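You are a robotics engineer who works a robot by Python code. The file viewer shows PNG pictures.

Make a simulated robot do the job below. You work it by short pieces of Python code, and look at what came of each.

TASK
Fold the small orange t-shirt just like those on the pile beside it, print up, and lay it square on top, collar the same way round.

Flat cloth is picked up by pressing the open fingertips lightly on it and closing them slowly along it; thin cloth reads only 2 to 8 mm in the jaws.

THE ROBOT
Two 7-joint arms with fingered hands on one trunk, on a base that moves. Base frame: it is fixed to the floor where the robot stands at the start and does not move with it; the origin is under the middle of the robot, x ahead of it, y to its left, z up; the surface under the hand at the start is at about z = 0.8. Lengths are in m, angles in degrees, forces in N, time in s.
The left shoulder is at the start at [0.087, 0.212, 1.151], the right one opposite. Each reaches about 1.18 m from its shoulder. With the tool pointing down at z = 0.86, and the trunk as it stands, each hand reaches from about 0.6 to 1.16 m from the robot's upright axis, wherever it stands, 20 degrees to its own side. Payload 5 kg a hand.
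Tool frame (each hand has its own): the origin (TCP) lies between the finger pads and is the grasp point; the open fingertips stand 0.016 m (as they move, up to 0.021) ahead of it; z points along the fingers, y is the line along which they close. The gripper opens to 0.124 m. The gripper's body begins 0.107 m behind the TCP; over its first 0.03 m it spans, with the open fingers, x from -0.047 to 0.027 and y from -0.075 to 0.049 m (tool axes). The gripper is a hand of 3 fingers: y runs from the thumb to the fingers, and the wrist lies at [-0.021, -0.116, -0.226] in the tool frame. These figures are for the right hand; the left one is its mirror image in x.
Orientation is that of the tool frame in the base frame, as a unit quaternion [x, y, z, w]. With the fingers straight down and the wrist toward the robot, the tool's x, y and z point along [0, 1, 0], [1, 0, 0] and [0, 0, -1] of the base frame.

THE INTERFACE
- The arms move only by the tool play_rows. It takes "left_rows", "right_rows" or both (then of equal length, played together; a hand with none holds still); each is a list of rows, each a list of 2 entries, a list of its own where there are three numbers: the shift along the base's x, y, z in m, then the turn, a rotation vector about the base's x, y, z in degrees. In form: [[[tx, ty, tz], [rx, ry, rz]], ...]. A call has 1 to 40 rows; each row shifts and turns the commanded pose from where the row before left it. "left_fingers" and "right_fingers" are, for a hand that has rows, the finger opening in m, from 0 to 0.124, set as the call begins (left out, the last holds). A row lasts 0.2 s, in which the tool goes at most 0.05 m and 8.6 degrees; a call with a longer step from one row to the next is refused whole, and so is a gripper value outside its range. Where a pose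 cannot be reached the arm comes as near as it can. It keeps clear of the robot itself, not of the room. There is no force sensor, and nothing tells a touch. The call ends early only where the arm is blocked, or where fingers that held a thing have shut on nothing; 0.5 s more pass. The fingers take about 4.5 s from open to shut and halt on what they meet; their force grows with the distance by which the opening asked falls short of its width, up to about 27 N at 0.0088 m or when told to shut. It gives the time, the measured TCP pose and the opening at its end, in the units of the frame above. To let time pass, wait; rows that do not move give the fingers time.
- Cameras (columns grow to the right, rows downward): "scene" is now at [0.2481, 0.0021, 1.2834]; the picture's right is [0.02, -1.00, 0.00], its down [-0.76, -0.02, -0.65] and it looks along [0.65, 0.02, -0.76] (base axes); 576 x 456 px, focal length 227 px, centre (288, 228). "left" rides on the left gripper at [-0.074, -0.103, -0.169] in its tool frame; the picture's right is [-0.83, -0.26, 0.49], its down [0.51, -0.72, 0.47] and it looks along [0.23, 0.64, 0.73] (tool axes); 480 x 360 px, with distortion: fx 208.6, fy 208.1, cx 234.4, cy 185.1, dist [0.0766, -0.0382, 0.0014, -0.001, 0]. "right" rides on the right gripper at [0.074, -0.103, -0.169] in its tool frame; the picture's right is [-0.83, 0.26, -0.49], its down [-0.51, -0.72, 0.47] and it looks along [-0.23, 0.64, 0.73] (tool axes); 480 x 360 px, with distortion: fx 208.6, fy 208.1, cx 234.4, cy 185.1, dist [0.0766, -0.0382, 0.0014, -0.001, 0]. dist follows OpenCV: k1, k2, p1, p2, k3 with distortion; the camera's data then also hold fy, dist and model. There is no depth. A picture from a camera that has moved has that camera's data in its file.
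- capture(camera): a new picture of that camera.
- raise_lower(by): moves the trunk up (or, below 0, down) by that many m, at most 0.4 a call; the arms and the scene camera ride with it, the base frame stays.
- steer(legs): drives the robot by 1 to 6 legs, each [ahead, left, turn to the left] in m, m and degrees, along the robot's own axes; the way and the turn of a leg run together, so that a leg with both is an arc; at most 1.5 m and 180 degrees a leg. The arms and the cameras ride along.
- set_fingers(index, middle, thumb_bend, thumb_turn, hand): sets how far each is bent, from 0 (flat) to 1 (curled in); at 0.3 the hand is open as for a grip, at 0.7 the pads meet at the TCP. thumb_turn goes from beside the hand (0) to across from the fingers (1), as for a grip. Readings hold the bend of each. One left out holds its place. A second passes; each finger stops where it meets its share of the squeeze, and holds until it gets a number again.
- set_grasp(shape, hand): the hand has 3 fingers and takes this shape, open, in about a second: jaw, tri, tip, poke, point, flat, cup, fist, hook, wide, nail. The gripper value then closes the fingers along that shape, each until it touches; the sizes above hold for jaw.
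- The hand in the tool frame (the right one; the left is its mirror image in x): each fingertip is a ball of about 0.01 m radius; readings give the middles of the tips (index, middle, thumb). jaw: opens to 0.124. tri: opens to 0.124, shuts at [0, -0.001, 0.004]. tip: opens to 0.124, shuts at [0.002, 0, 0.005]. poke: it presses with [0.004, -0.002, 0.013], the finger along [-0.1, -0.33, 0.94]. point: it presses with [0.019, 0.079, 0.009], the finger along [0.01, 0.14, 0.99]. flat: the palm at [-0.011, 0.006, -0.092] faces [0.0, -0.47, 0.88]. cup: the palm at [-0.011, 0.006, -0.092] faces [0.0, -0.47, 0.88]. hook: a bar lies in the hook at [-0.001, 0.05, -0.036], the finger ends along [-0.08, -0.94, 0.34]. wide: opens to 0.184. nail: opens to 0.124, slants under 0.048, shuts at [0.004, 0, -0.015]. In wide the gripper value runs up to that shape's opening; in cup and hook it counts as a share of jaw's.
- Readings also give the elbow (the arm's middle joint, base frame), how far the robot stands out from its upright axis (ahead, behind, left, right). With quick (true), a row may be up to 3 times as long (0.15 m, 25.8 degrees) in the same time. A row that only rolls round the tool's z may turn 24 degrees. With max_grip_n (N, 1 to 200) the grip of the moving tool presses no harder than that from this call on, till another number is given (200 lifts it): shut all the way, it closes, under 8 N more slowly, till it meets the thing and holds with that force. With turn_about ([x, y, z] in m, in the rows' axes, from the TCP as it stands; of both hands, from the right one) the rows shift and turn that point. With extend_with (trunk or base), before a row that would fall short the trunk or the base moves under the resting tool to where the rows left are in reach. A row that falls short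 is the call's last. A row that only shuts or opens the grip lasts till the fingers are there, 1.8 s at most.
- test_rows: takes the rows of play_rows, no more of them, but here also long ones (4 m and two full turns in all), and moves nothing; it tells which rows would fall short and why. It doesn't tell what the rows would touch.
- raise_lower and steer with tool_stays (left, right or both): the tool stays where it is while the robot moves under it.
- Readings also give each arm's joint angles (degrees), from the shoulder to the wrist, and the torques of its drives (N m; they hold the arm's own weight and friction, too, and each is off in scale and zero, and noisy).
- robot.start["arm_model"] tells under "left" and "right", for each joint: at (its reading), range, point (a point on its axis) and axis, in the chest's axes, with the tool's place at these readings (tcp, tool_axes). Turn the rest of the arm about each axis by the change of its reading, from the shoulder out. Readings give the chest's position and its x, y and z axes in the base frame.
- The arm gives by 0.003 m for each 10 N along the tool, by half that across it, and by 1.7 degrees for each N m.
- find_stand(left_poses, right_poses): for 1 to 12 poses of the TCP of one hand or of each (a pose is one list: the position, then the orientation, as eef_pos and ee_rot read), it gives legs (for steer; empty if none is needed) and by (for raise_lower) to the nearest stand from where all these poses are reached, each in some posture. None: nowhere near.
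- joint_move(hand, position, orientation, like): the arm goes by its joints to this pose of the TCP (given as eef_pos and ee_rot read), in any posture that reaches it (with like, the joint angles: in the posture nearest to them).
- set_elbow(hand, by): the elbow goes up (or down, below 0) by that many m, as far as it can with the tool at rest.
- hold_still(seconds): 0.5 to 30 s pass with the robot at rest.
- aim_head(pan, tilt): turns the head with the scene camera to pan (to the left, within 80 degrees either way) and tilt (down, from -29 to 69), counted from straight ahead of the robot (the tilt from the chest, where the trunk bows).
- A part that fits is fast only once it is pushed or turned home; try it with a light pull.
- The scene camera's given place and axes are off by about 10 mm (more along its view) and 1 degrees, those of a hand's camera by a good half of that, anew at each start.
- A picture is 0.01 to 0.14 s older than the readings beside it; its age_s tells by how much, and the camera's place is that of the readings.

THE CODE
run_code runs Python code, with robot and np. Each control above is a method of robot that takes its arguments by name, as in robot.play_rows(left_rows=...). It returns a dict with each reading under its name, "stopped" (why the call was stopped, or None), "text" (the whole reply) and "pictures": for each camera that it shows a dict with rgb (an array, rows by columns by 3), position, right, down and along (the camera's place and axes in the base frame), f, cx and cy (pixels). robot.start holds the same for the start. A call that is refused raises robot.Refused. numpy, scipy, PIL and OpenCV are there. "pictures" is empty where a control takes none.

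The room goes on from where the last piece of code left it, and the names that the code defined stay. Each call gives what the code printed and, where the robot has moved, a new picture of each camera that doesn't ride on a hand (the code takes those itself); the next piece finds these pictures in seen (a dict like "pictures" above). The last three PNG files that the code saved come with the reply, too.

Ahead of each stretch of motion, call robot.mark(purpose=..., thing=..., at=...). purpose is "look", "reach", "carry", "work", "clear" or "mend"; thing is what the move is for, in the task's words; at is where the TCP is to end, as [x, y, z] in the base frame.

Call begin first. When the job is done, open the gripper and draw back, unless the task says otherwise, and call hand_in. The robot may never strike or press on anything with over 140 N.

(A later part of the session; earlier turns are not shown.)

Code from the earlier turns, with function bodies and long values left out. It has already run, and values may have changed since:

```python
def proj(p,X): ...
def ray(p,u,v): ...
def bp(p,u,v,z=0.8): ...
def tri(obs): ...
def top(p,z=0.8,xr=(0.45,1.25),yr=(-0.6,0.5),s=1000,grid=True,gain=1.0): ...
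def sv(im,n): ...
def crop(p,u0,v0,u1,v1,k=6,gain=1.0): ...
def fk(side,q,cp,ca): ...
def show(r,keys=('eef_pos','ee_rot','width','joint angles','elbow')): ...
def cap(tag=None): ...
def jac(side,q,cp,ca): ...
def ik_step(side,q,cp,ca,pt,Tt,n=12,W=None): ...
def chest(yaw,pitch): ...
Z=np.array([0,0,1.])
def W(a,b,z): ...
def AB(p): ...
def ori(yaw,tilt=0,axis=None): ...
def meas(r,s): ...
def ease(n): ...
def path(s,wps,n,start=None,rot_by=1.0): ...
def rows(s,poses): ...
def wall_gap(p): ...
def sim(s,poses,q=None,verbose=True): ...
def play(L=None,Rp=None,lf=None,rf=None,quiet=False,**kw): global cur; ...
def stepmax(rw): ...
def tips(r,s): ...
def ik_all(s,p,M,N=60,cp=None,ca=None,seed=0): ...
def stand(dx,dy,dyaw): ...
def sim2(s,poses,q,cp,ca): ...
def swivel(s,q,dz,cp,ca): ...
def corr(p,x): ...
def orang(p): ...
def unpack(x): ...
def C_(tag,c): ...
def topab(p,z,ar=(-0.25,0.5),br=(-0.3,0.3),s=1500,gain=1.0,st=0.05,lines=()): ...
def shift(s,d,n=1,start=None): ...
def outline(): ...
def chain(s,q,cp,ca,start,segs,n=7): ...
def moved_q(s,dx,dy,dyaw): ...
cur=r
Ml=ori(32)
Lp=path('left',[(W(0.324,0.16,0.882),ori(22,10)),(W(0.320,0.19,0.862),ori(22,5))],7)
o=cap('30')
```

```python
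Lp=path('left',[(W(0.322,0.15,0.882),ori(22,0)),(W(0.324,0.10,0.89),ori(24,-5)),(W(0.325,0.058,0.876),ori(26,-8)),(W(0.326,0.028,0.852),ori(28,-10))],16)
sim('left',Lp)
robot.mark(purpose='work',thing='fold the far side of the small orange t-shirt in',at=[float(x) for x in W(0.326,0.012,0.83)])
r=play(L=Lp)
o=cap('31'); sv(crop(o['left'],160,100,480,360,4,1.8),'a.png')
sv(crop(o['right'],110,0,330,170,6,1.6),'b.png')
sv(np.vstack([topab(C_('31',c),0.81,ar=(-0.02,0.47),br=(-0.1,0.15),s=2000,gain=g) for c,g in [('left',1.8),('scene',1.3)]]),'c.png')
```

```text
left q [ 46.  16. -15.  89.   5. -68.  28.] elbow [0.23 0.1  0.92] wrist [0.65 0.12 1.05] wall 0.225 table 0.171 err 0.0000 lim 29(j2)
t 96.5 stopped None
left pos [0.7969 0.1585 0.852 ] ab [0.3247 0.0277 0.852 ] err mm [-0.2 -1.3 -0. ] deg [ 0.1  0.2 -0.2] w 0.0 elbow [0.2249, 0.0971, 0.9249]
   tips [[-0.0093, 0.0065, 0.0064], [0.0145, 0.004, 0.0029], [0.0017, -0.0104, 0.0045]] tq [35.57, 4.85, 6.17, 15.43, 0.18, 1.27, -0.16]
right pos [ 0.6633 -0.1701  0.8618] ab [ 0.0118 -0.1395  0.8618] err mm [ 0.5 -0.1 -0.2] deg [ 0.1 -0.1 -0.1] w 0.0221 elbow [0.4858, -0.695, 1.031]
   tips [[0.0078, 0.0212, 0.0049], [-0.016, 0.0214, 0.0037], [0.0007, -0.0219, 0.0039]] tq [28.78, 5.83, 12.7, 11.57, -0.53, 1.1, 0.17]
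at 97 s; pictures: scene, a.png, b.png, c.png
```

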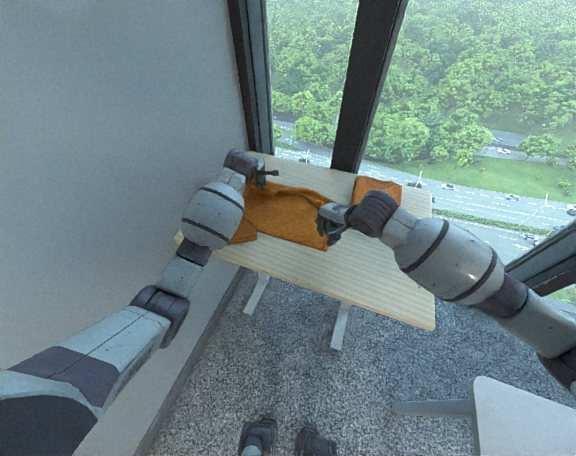

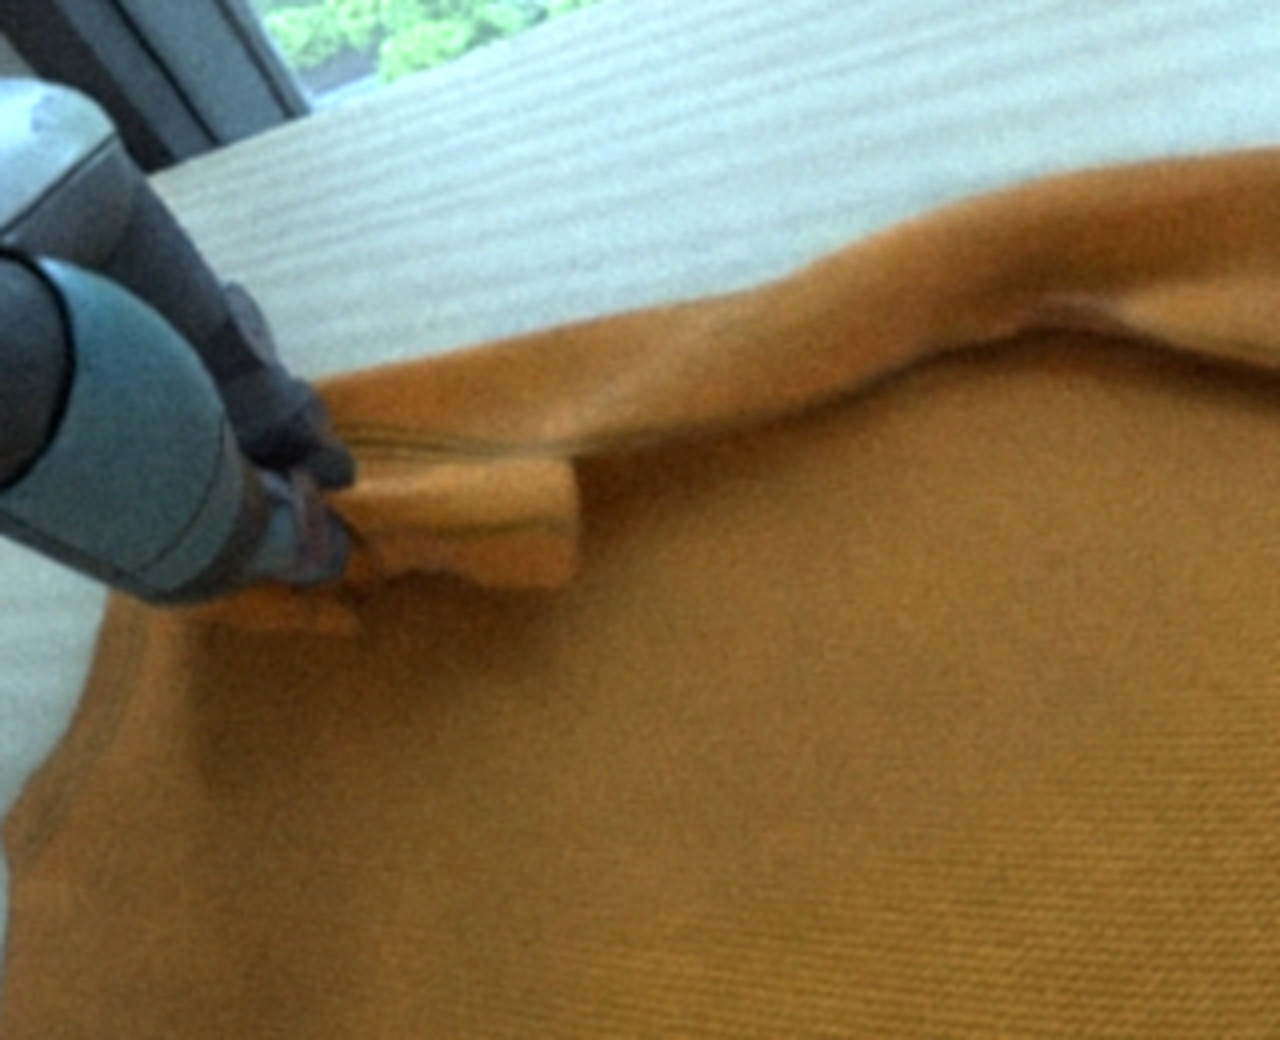

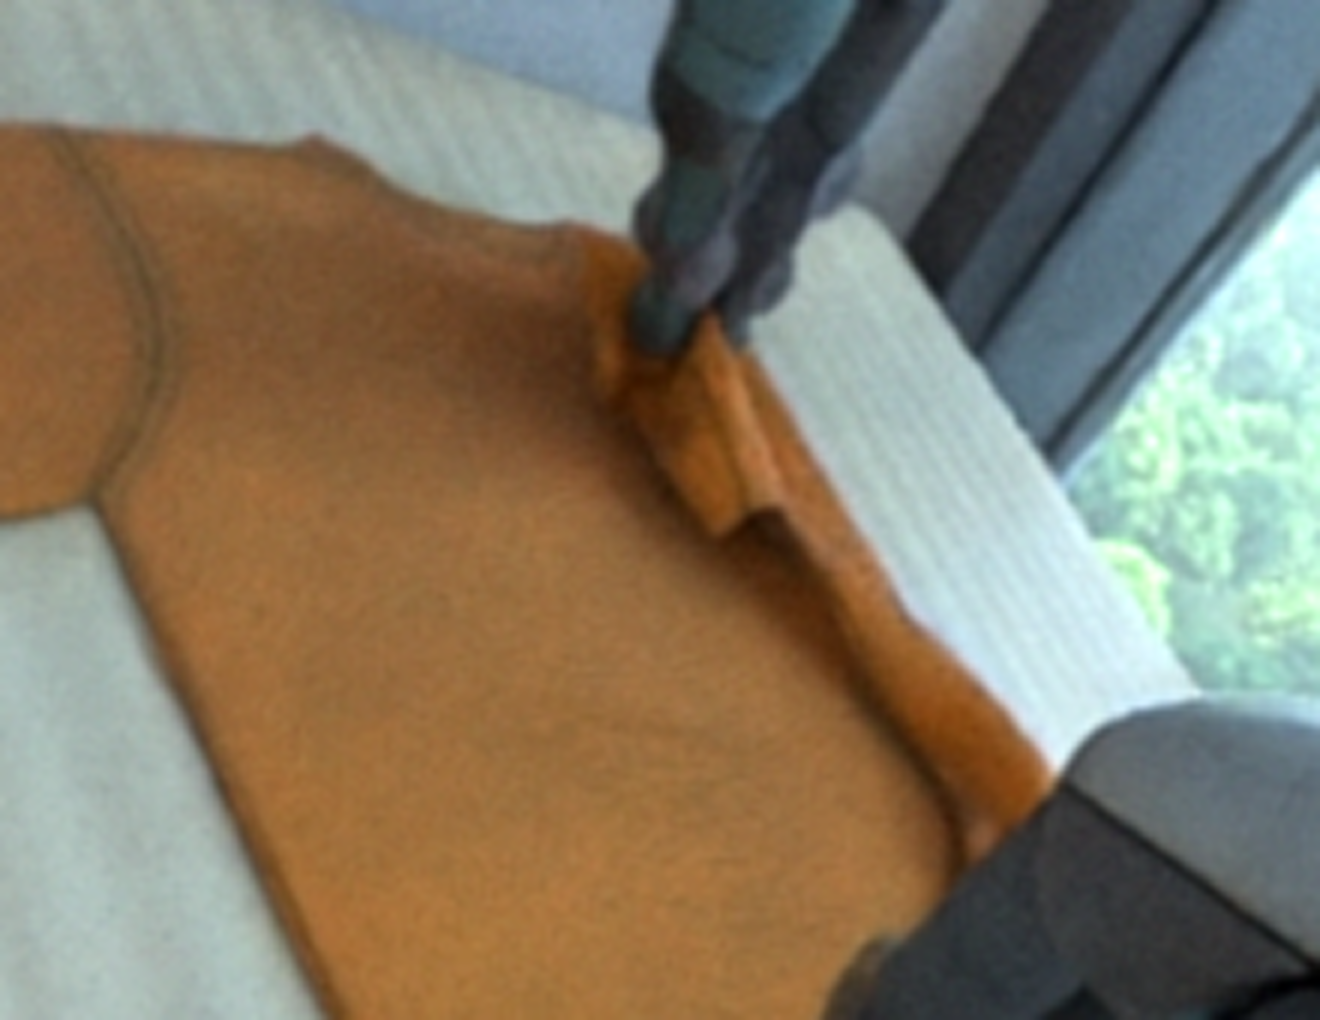

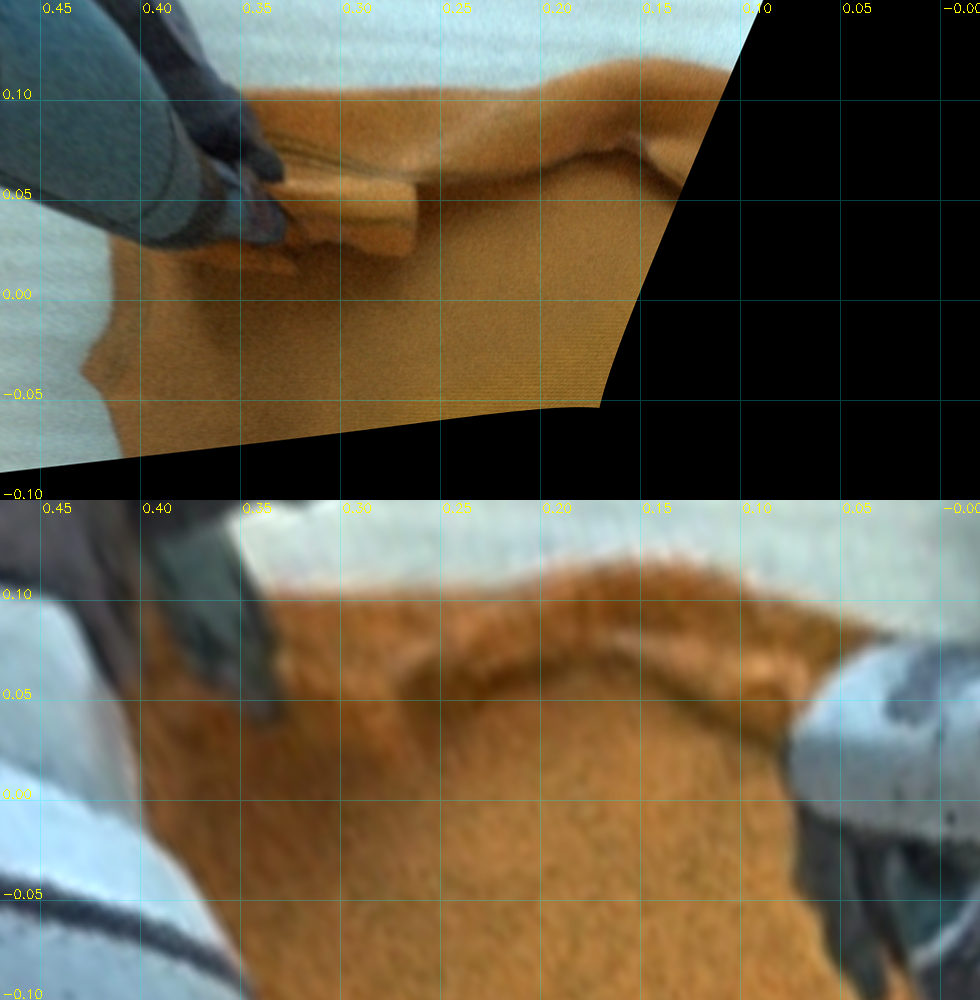

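```python
Lp=path('left',[(W(0.345,0.010,0.846),ori(20,-10))],6)
r=play(L=Lp)
o=cap('32'); sv(crop(o['left'],160,100,480,360,4,1.8),'a.png')
sv(crop(o['right'],110,0,330,170,6,1.6),'b.png')
sv(np.vstack([topab(C_('32',c),0.81,ar=(-0.02,0.47),br=(-0.1,0.15),s=2000,gain=g) for c,g in [('left',1.8),('scene',1.3)]]),'c.png')
```

```text
t 98.9 stopped None
left pos [0.7768 0.1761 0.8464] ab [0.3443 0.0095 0.8464] err mm [-0.4 -0.8  0.4] deg [-0.1  0.1  0.2] w 0.0 elbow [0.1992, 0.126, 0.9268]
   tips [[-0.0086, 0.0048, 0.0058], [0.0145, 0.004, 0.0029], [0.0017, -0.0104, 0.0045]] tq [33.97, 8.54, 6.89, 14.87, 0.43, 1.43, -0.15]
right pos [ 0.6633 -0.1703  0.8617] ab [ 0.0117 -0.1395  0.8617] err mm [ 0.5 -0.3 -0.3] deg [ 0.1 -0.1 -0.1] w 0.0221 elbow [0.4858, -0.695, 1.031]
   tips [[0.0078, 0.0212, 0.0049], [-0.016, 0.0214, 0.0037], [0.0007, -0.0219, 0.0039]] tq [28.97, 5.94, 12.55, 11.42, -0.58, 1.12, 0.16]
at 99 s; pictures: scene, a.png, b.png, c.png
```

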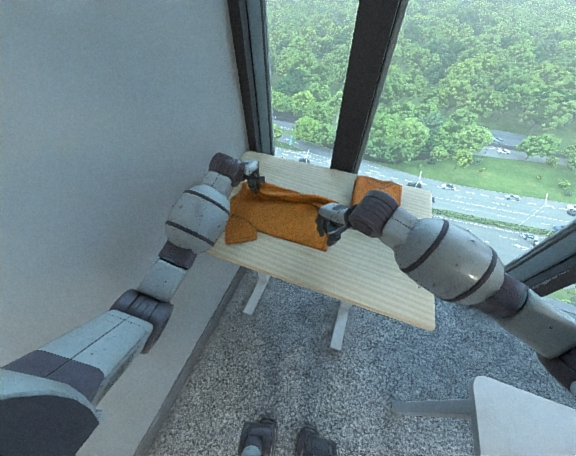

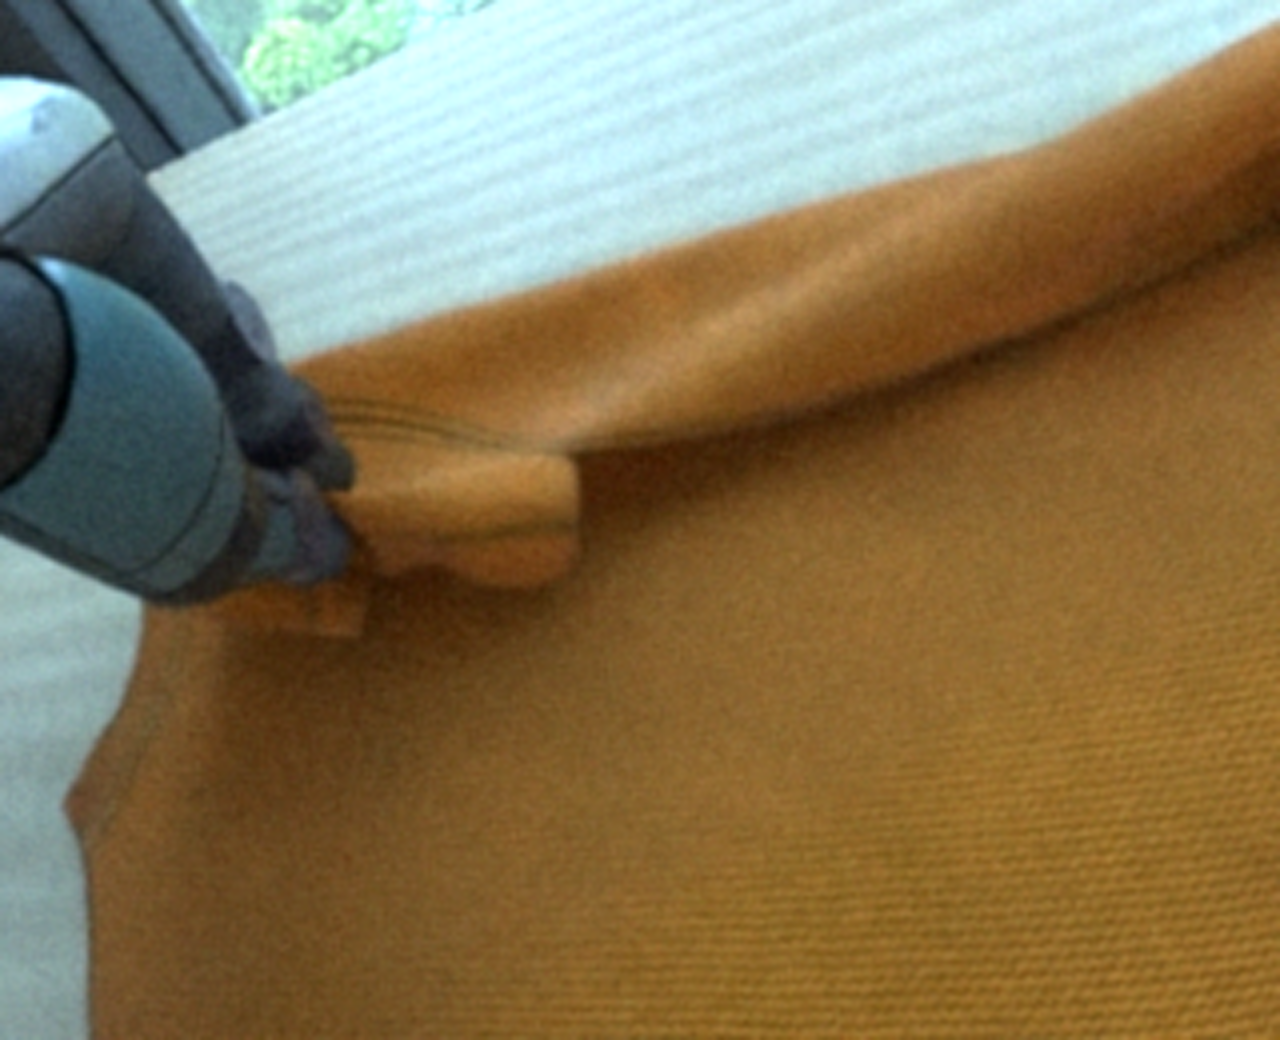

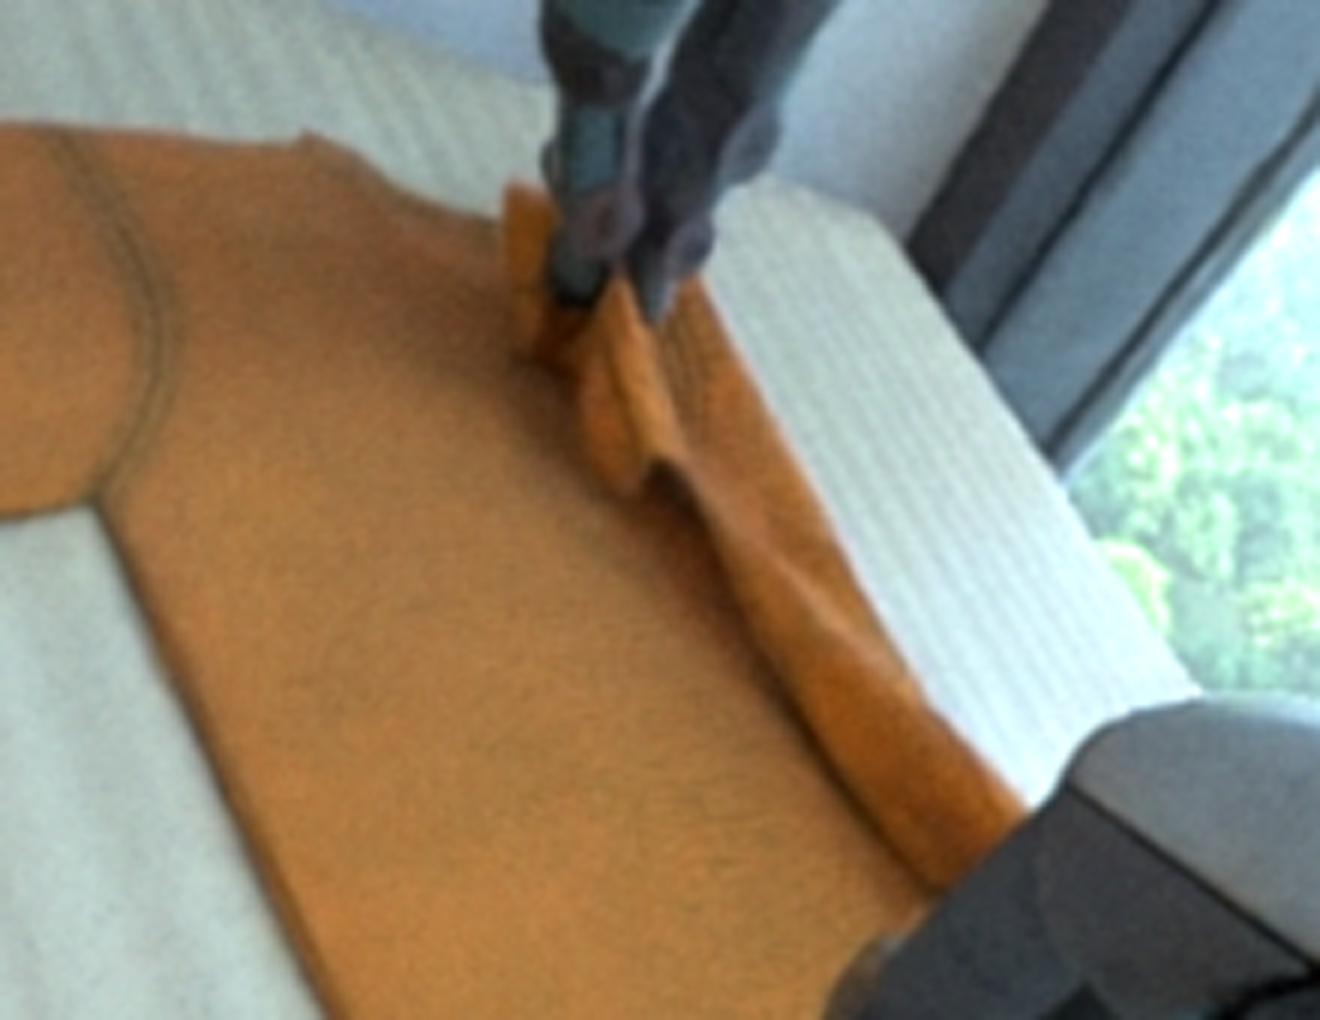

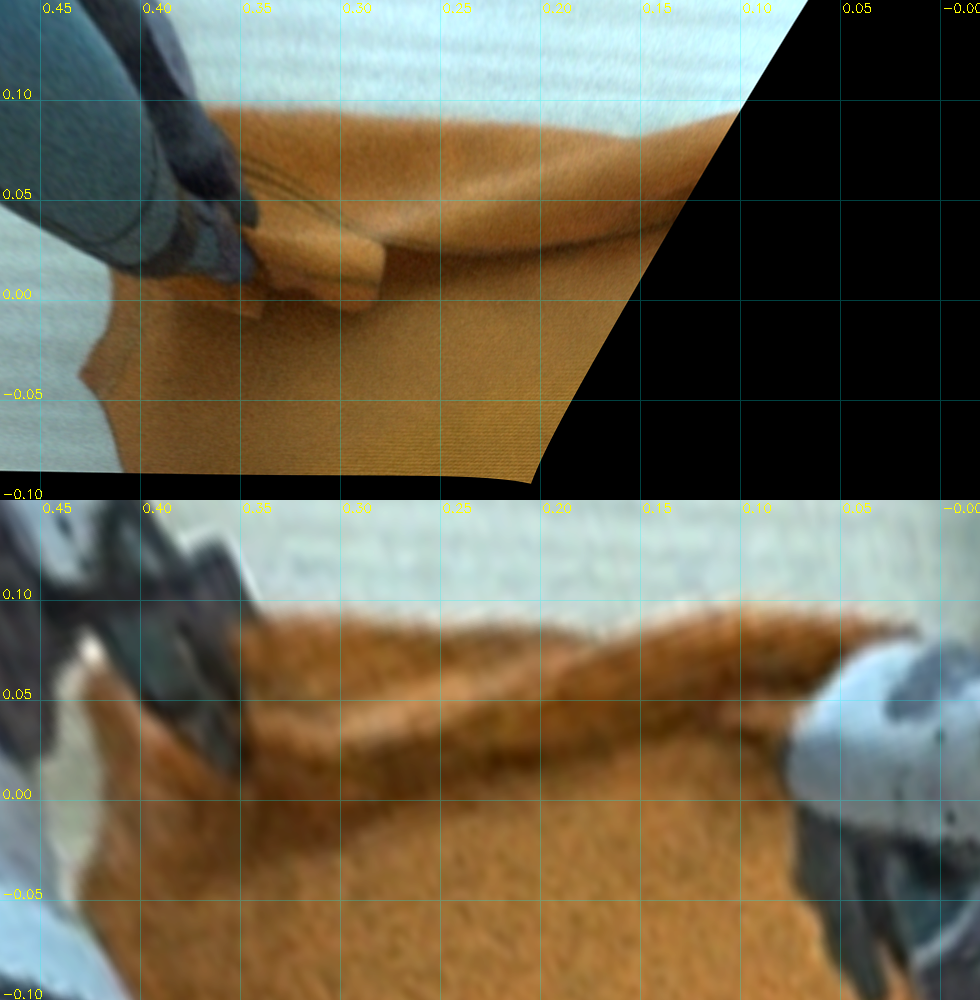

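```python
Lp=path('left',[(W(0.329,0.011,0.829),ori(18,0))],6)
r=play(L=Lp,quiet=True)
robot.mark(purpose='clear',thing='far sleeve of the small orange t-shirt',at=[float(x) for x in W(0.33,-0.225,0.862)])
r=play(L=shift('left',[0,0,0.004],6),lf=0.034,quiet=True)
Lp=path('left',[(W(0.331,0.0,0.872),ori(14,0)),(W(0.333,-0.12,0.885),ori(2,0)),(W(0.333,-0.225,0.862),ori(-9))],16)
sim('left',Lp)
r=play(L=Lp)
o=cap('33'); 
sv(crop(o['right'],0,0,330,270,4,1.6),'b.png')
sv(np.hstack([topab(C_('33',c),0.806,ar=(-0.03,0.47),br=(-0.28,0.15),s=1800,gain=g) for c,g in [('left',1.8),('scene',1.3)]]),'c.png')
```

```text
left q [ 25.  38.  -7. 117.  44. -75.  -2.] elbow [0.02 0.21 0.94] wrist [0.43 0.18 1.09] wall 0.096 table 0.196 err 0.0000 lim 27(j4)
t 106.7 stopped None
left pos [0.5444 0.1397 0.8623] ab [ 0.3324 -0.2254  0.8623] err mm [-0.3 -0.7  0.3] deg [ 0.2 -0.1  0.2] w 0.0348 elbow [0.014, 0.207, 0.946]
   tips [[-0.0076, 0.0268, 0.0052], [0.0163, 0.0273, 0.0057], [-0.0001, -0.0279, 0.0034]] tq [20.89, 17.84, 9.03, 12.22, 0.73, 1.12, -0.08]
right pos [ 0.6634 -0.1702  0.8616] ab [ 0.0117 -0.1394  0.8616] err mm [ 0.6 -0.2 -0.4] deg [ 0.1 -0.1 -0.1] w 0.0221 elbow [0.486, -0.695, 1.031]
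   tips [[0.0078, 0.0212, 0.0049], [-0.016, 0.0214, 0.0037], [0.0007, -0.0219, 0.0039]] tq [28.84, 5.86, 12.55, 11.73, -0.54, 1.11, 0.16]
at 107 s; pictures: scene, b.png, c.png
```

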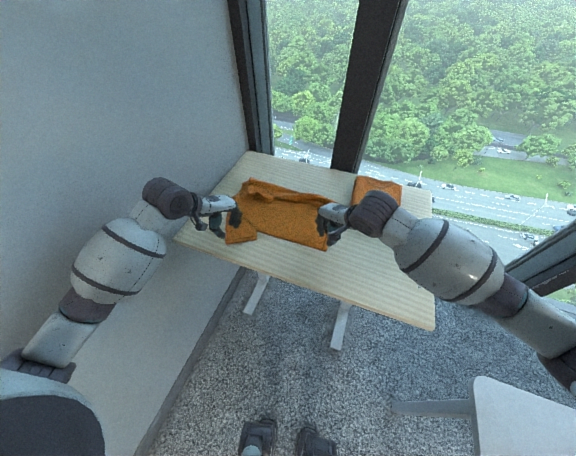

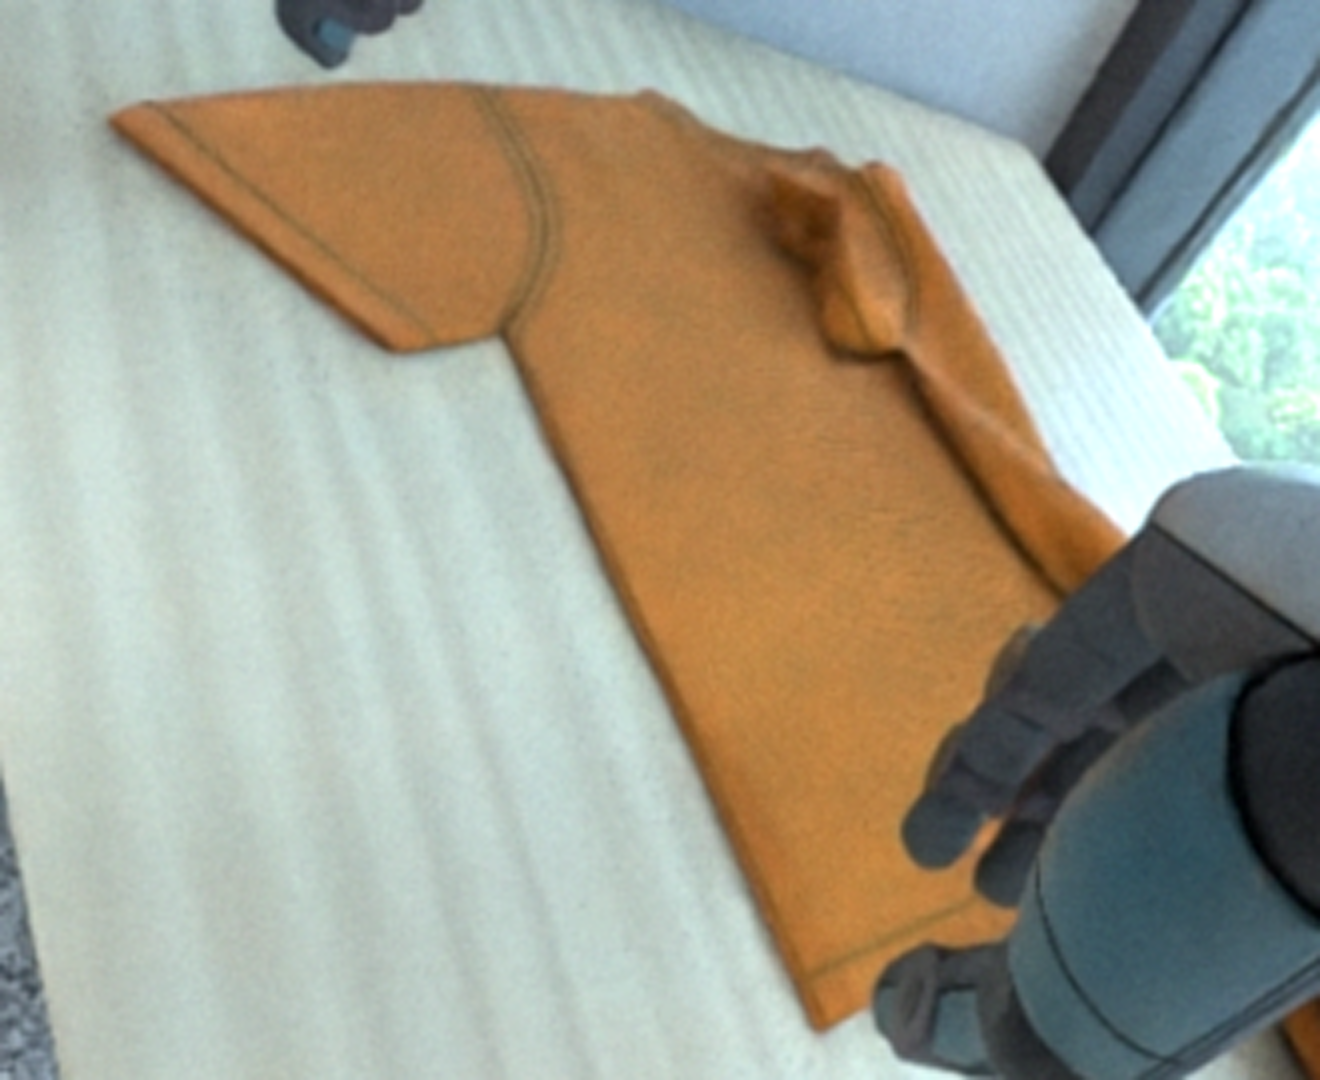

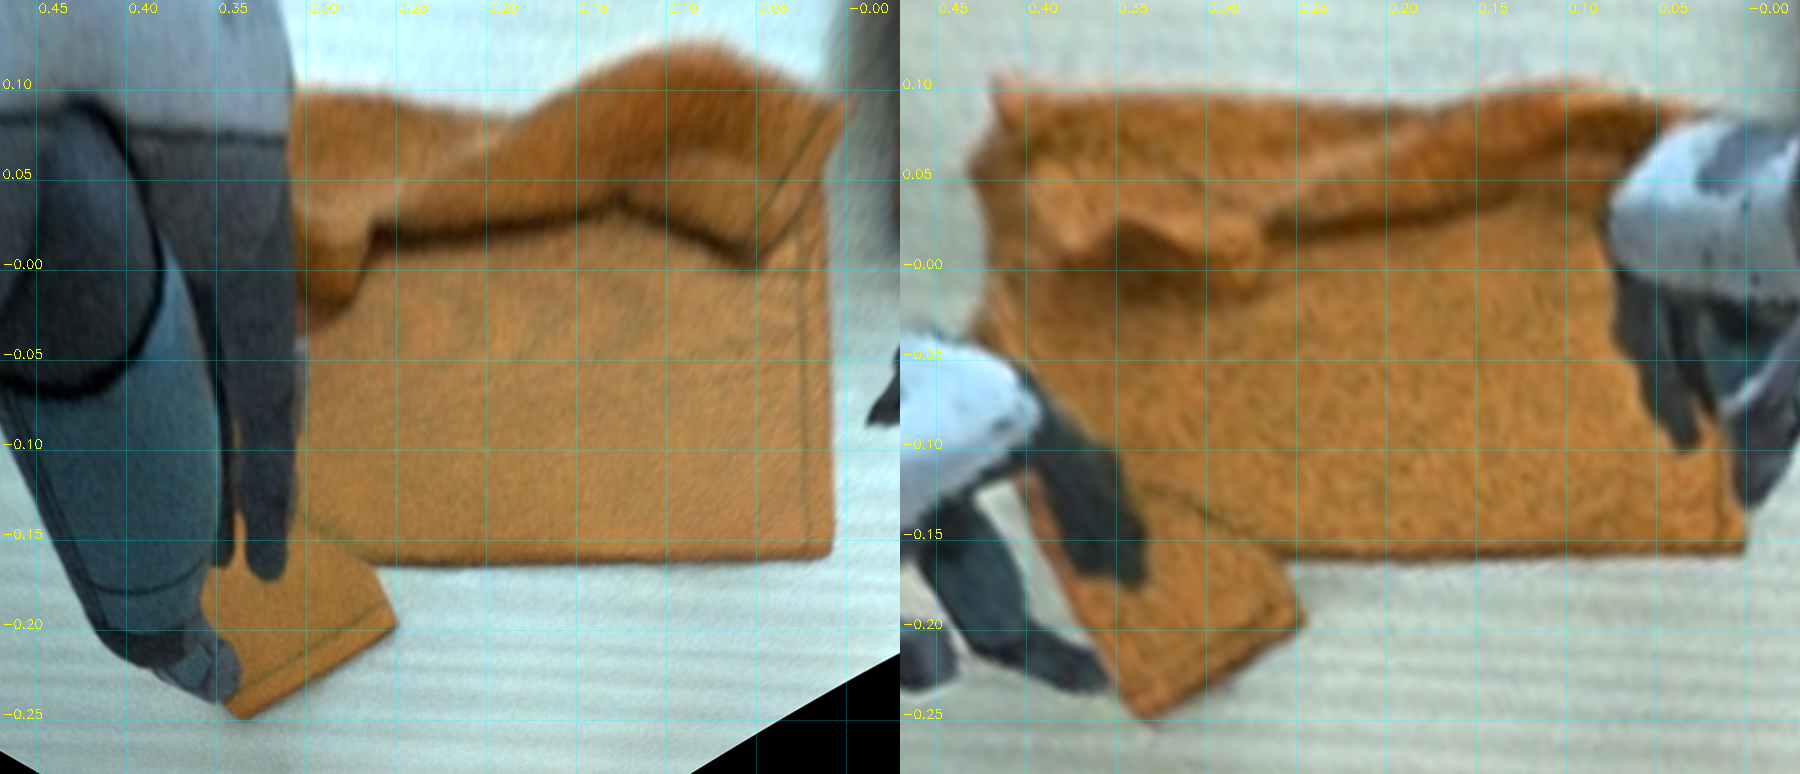

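```python
def safe(s,poses):
    cp=np.array(cur['chest position']); ca=cur['chest axes']
    q,t=sim2(s,poses,np.array(cur[s+'_joint angles']),cp,ca); v=t.split()
    print(s,np.round(q),t,'step',np.round(stepmax(rows(s,poses)),3))
    assert float(v[1])>0.115 and float(v[3])>0.105 and float(v[5])<0.003,'unsafe'
    return q
r=robot.set_elbow(hand='left',by=-0.05); cur=r; show(r)
Lp=path('left',[(W(0.35,-0.13,0.885),ori(0)),(W(0.365,-0.01,0.872),ori(10))],12)
Rp=path('right',[(W(0.0,-0.06,0.878),ori(35)),(W(-0.002,0.02,0.885),ori(20))],12)
safe('left',Lp); safe('right',Rp)
robot.mark(purpose='mend',thing='hem corner and sleeve of the far flap',at=[float(x) for x in Rp[-1][0]])
r=play(L=Lp,Rp=Rp)
o=cap('34'); sv(crop(o['left'],160,100,480,360,4,1.8),'a.png')
sv(crop(o['right'],20,80,340,340,4,1.6),'b.png')
sv(np.vstack([topab(C_('34',c),0.81,ar=(-0.03,0.47),br=(-0.08,0.15),s=2000,gain=g) for c,g in [('left',1.8),('right',1.6),('scene',1.3)]]),'c.png')
```

```text
t 107.9 stopped None
left [[0.5443, 0.1395, 0.8625], [0.759, 0.651, 0.001, 0.0], 0.0348, [23.9, 26.6, 1.1, 117.7, 38.5, -83.6, -11.3], [0.0369, 0.1309, 0.8941]]
right [[0.6633, -0.1701, 0.8618], [0.359, 0.933, 0.001, 0.001], 0.0221, [58.5, 39.8, -58.5, 115.4, 35.0, -68.3, 32.8], [0.4859, -0.6942, 1.031]]
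base [0.0422, -0.3156, 17.0] chest [0.0738, -0.3033, 1.3238] [0.9045, 0.2761, -0.325] out [0.7, 0.26, 0.51, 0.58] trunk [-0.504, 0.06]
left [ 48.  17.  -7.  89.  21. -79.   0.] wall 0.164 tab 0.203 err 0.000 lim 27(j4) step [0.027 2.386]
right [ 65.  31. -54.  97.  27. -77.  47.] wall 0.599 tab 0.231 err 0.000 lim 29(j4) step [0.02  3.734]
t 110.7 stopped None
left pos [0.7548 0.1936 0.8727] ab [ 0.364  -0.0105  0.8727] err mm [-0.4 -1.1  0.7] deg [-0.4  0.3 -0.2] w 0.0348 elbow [0.2338, 0.113, 0.9369]
   tips [[-0.0076, 0.0268, 0.0052], [0.0163, 0.0273, 0.0057], [-0.0001, -0.0279, 0.0034]] tq [35.65, 9.1, 5.0, 14.78, 1.0, 1.2, 0.1]
right pos [ 0.8242 -0.167   0.8847] ab [-0.0019  0.0208  0.8847] err mm [ 0.8  0.2 -0.3] deg [0.  0.3 0.1] w 0.0221 elbow [0.526, -0.6171, 1.039]
   tips [[0.0078, 0.0212, 0.0049], [-0.016, 0.0214, 0.0037], [0.0007, -0.0219, 0.0039]] tq [35.42, 3.4, 12.79, 11.62, -0.73, 1.09, 0.09]
at 111 s; pictures: scene, a.png, b.png, c.png
```

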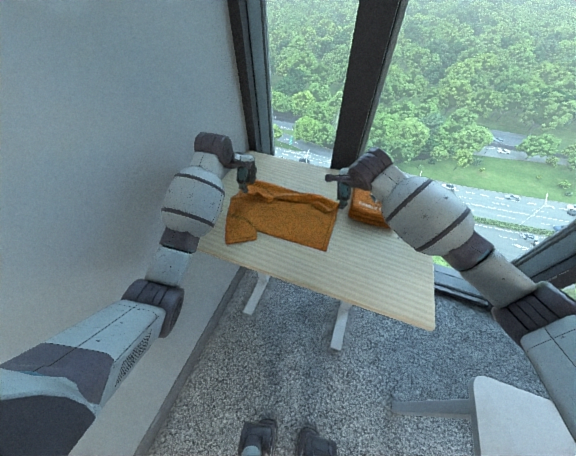

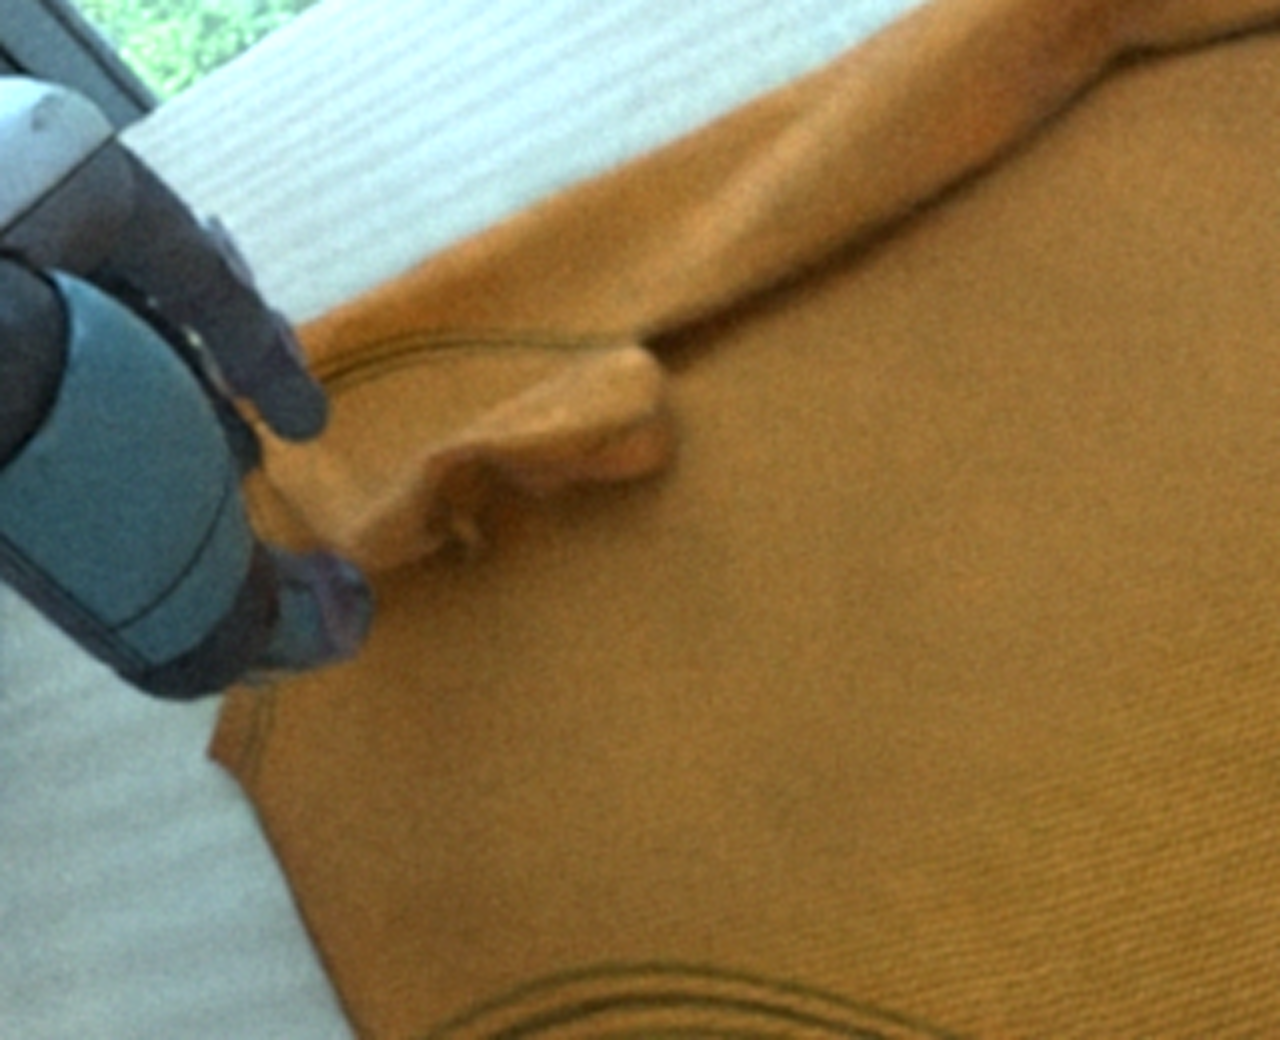

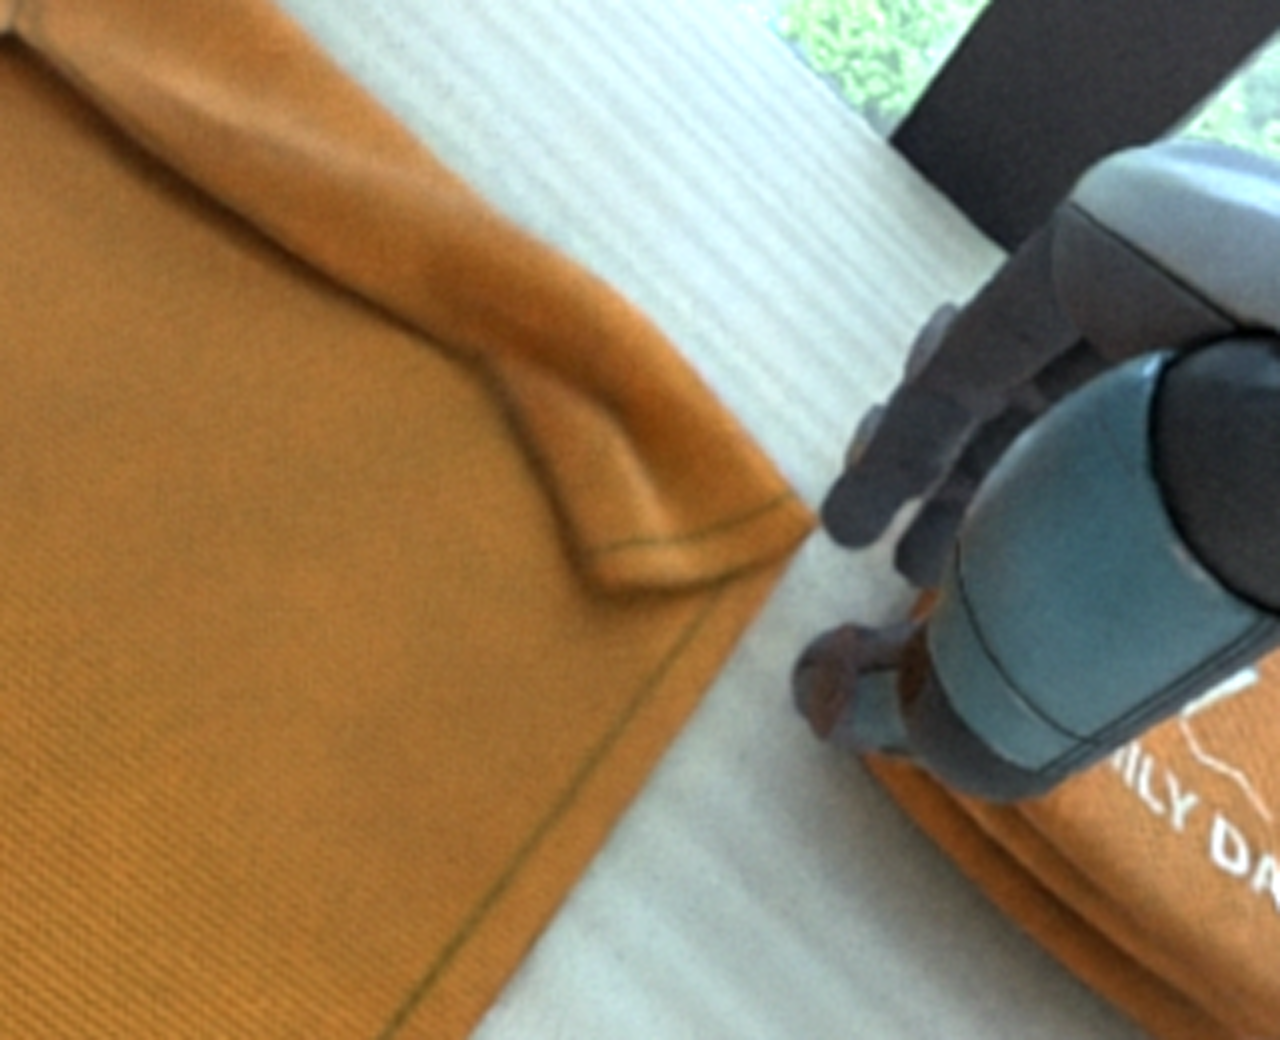

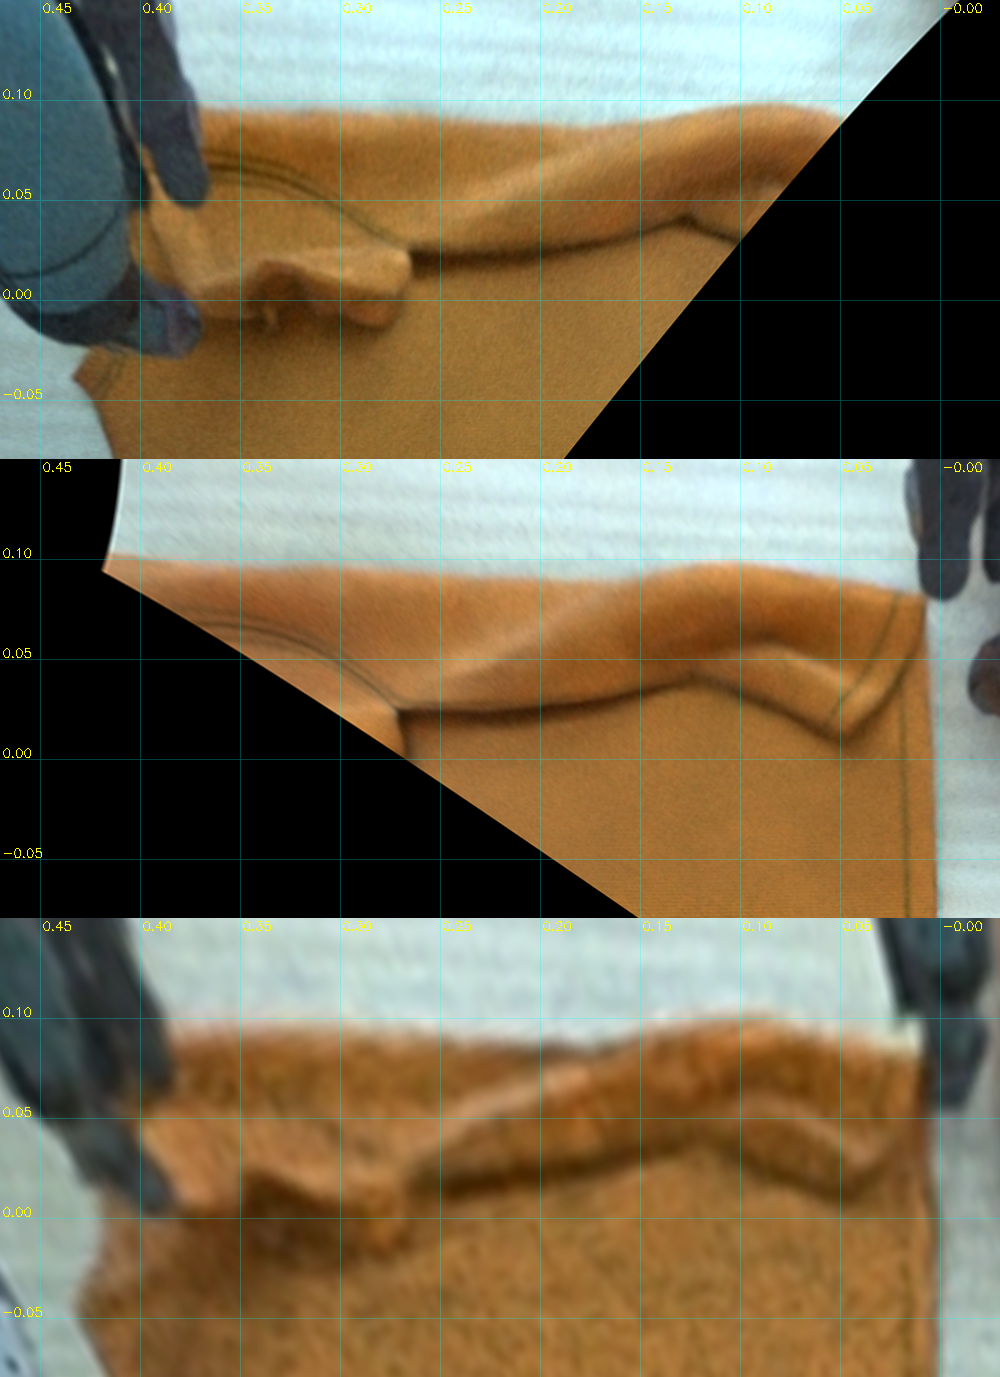

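```python
F=W(0.338,0.070,0.8135)
def lpose(w,F=F,yaw=9,dz=0.0055):
    M=ori(yaw,np.degrees(np.arcsin(dz/(w+0.02)))); return (F-M@np.array([0.0035,w/2+0.01,0.005]),M)
p,M=lpose(0.013)
Lp=path('left',[(p+0.035*Z,M),(p,M)],11)
gr=W(0.054,0.030,0.8225); Mr=ori(-10)
Rp=path('right',[(W(0.05,0.028,0.855),ori(-5)),(gr,Mr)],11)
safe('left',Lp); safe('right',Rp)
r=play(L=Lp,Rp=Rp,lf=0.013,rf=0.034)
print([AB(t) for t in tips(r,'left')],[AB(t) for t in tips(r,'right')])
o=cap('35'); sv(crop(o['left'],160,100,480,360,4,1.8),'a.png')
sv(crop(o['right'],20,80,340,340,4,1.6),'b.png')
```

```text
left [ 59.  12. -13.  67.  18. -78.  -1.] wall 0.172 tab 0.189 err 0.000 lim 34(j6) step [0.016 1.935]
right [ 64.  17. -55.  84.   9. -90.  74.] wall 0.483 tab 0.201 err 0.000 lim 25(j6) step [0.012 4.678]
t 113.4 stopped None
left pos [0.823  0.1696 0.8225] ab [0.333  0.0548 0.8225] err mm [ 0.1 -0.6  1.4] deg [-0.   0.1 -0.3] w 0.0124 elbow [0.3181, 0.0909, 0.982]
   tips [[-0.0081, 0.0157, 0.0043], [0.0148, 0.0155, 0.0052], [0.0006, -0.0178, 0.0036]] tq [39.42, 4.27, 3.61, 15.05, 0.8, 0.58, -0.03]
right pos [ 0.8274 -0.1106  0.823 ] ab [0.0539 0.0299 0.823 ] err mm [-0.1 -0.1  0.5] deg [0.2 0.1 0.3] w 0.0324 elbow [0.513, -0.5059, 1.0001]
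   tips [[0.008, 0.0258, 0.0057], [-0.0163, 0.0258, 0.0035], [0.0004, -0.0278, 0.0033]] tq [36.76, -1.18, 9.92, 13.45, -1.22, 0.5, 0.13]
[array([0.3256, 0.0699, 0.8156]), array([0.3485, 0.0685, 0.8149]), array([0.3328, 0.0366, 0.8219])] [array([0.0546, 0.0569, 0.8172]), array([0.0312, 0.0503, 0.8194]), array([0.0618, 0.0032, 0.8198])]
at 113 s; pictures: scene, a.png, b.png
```

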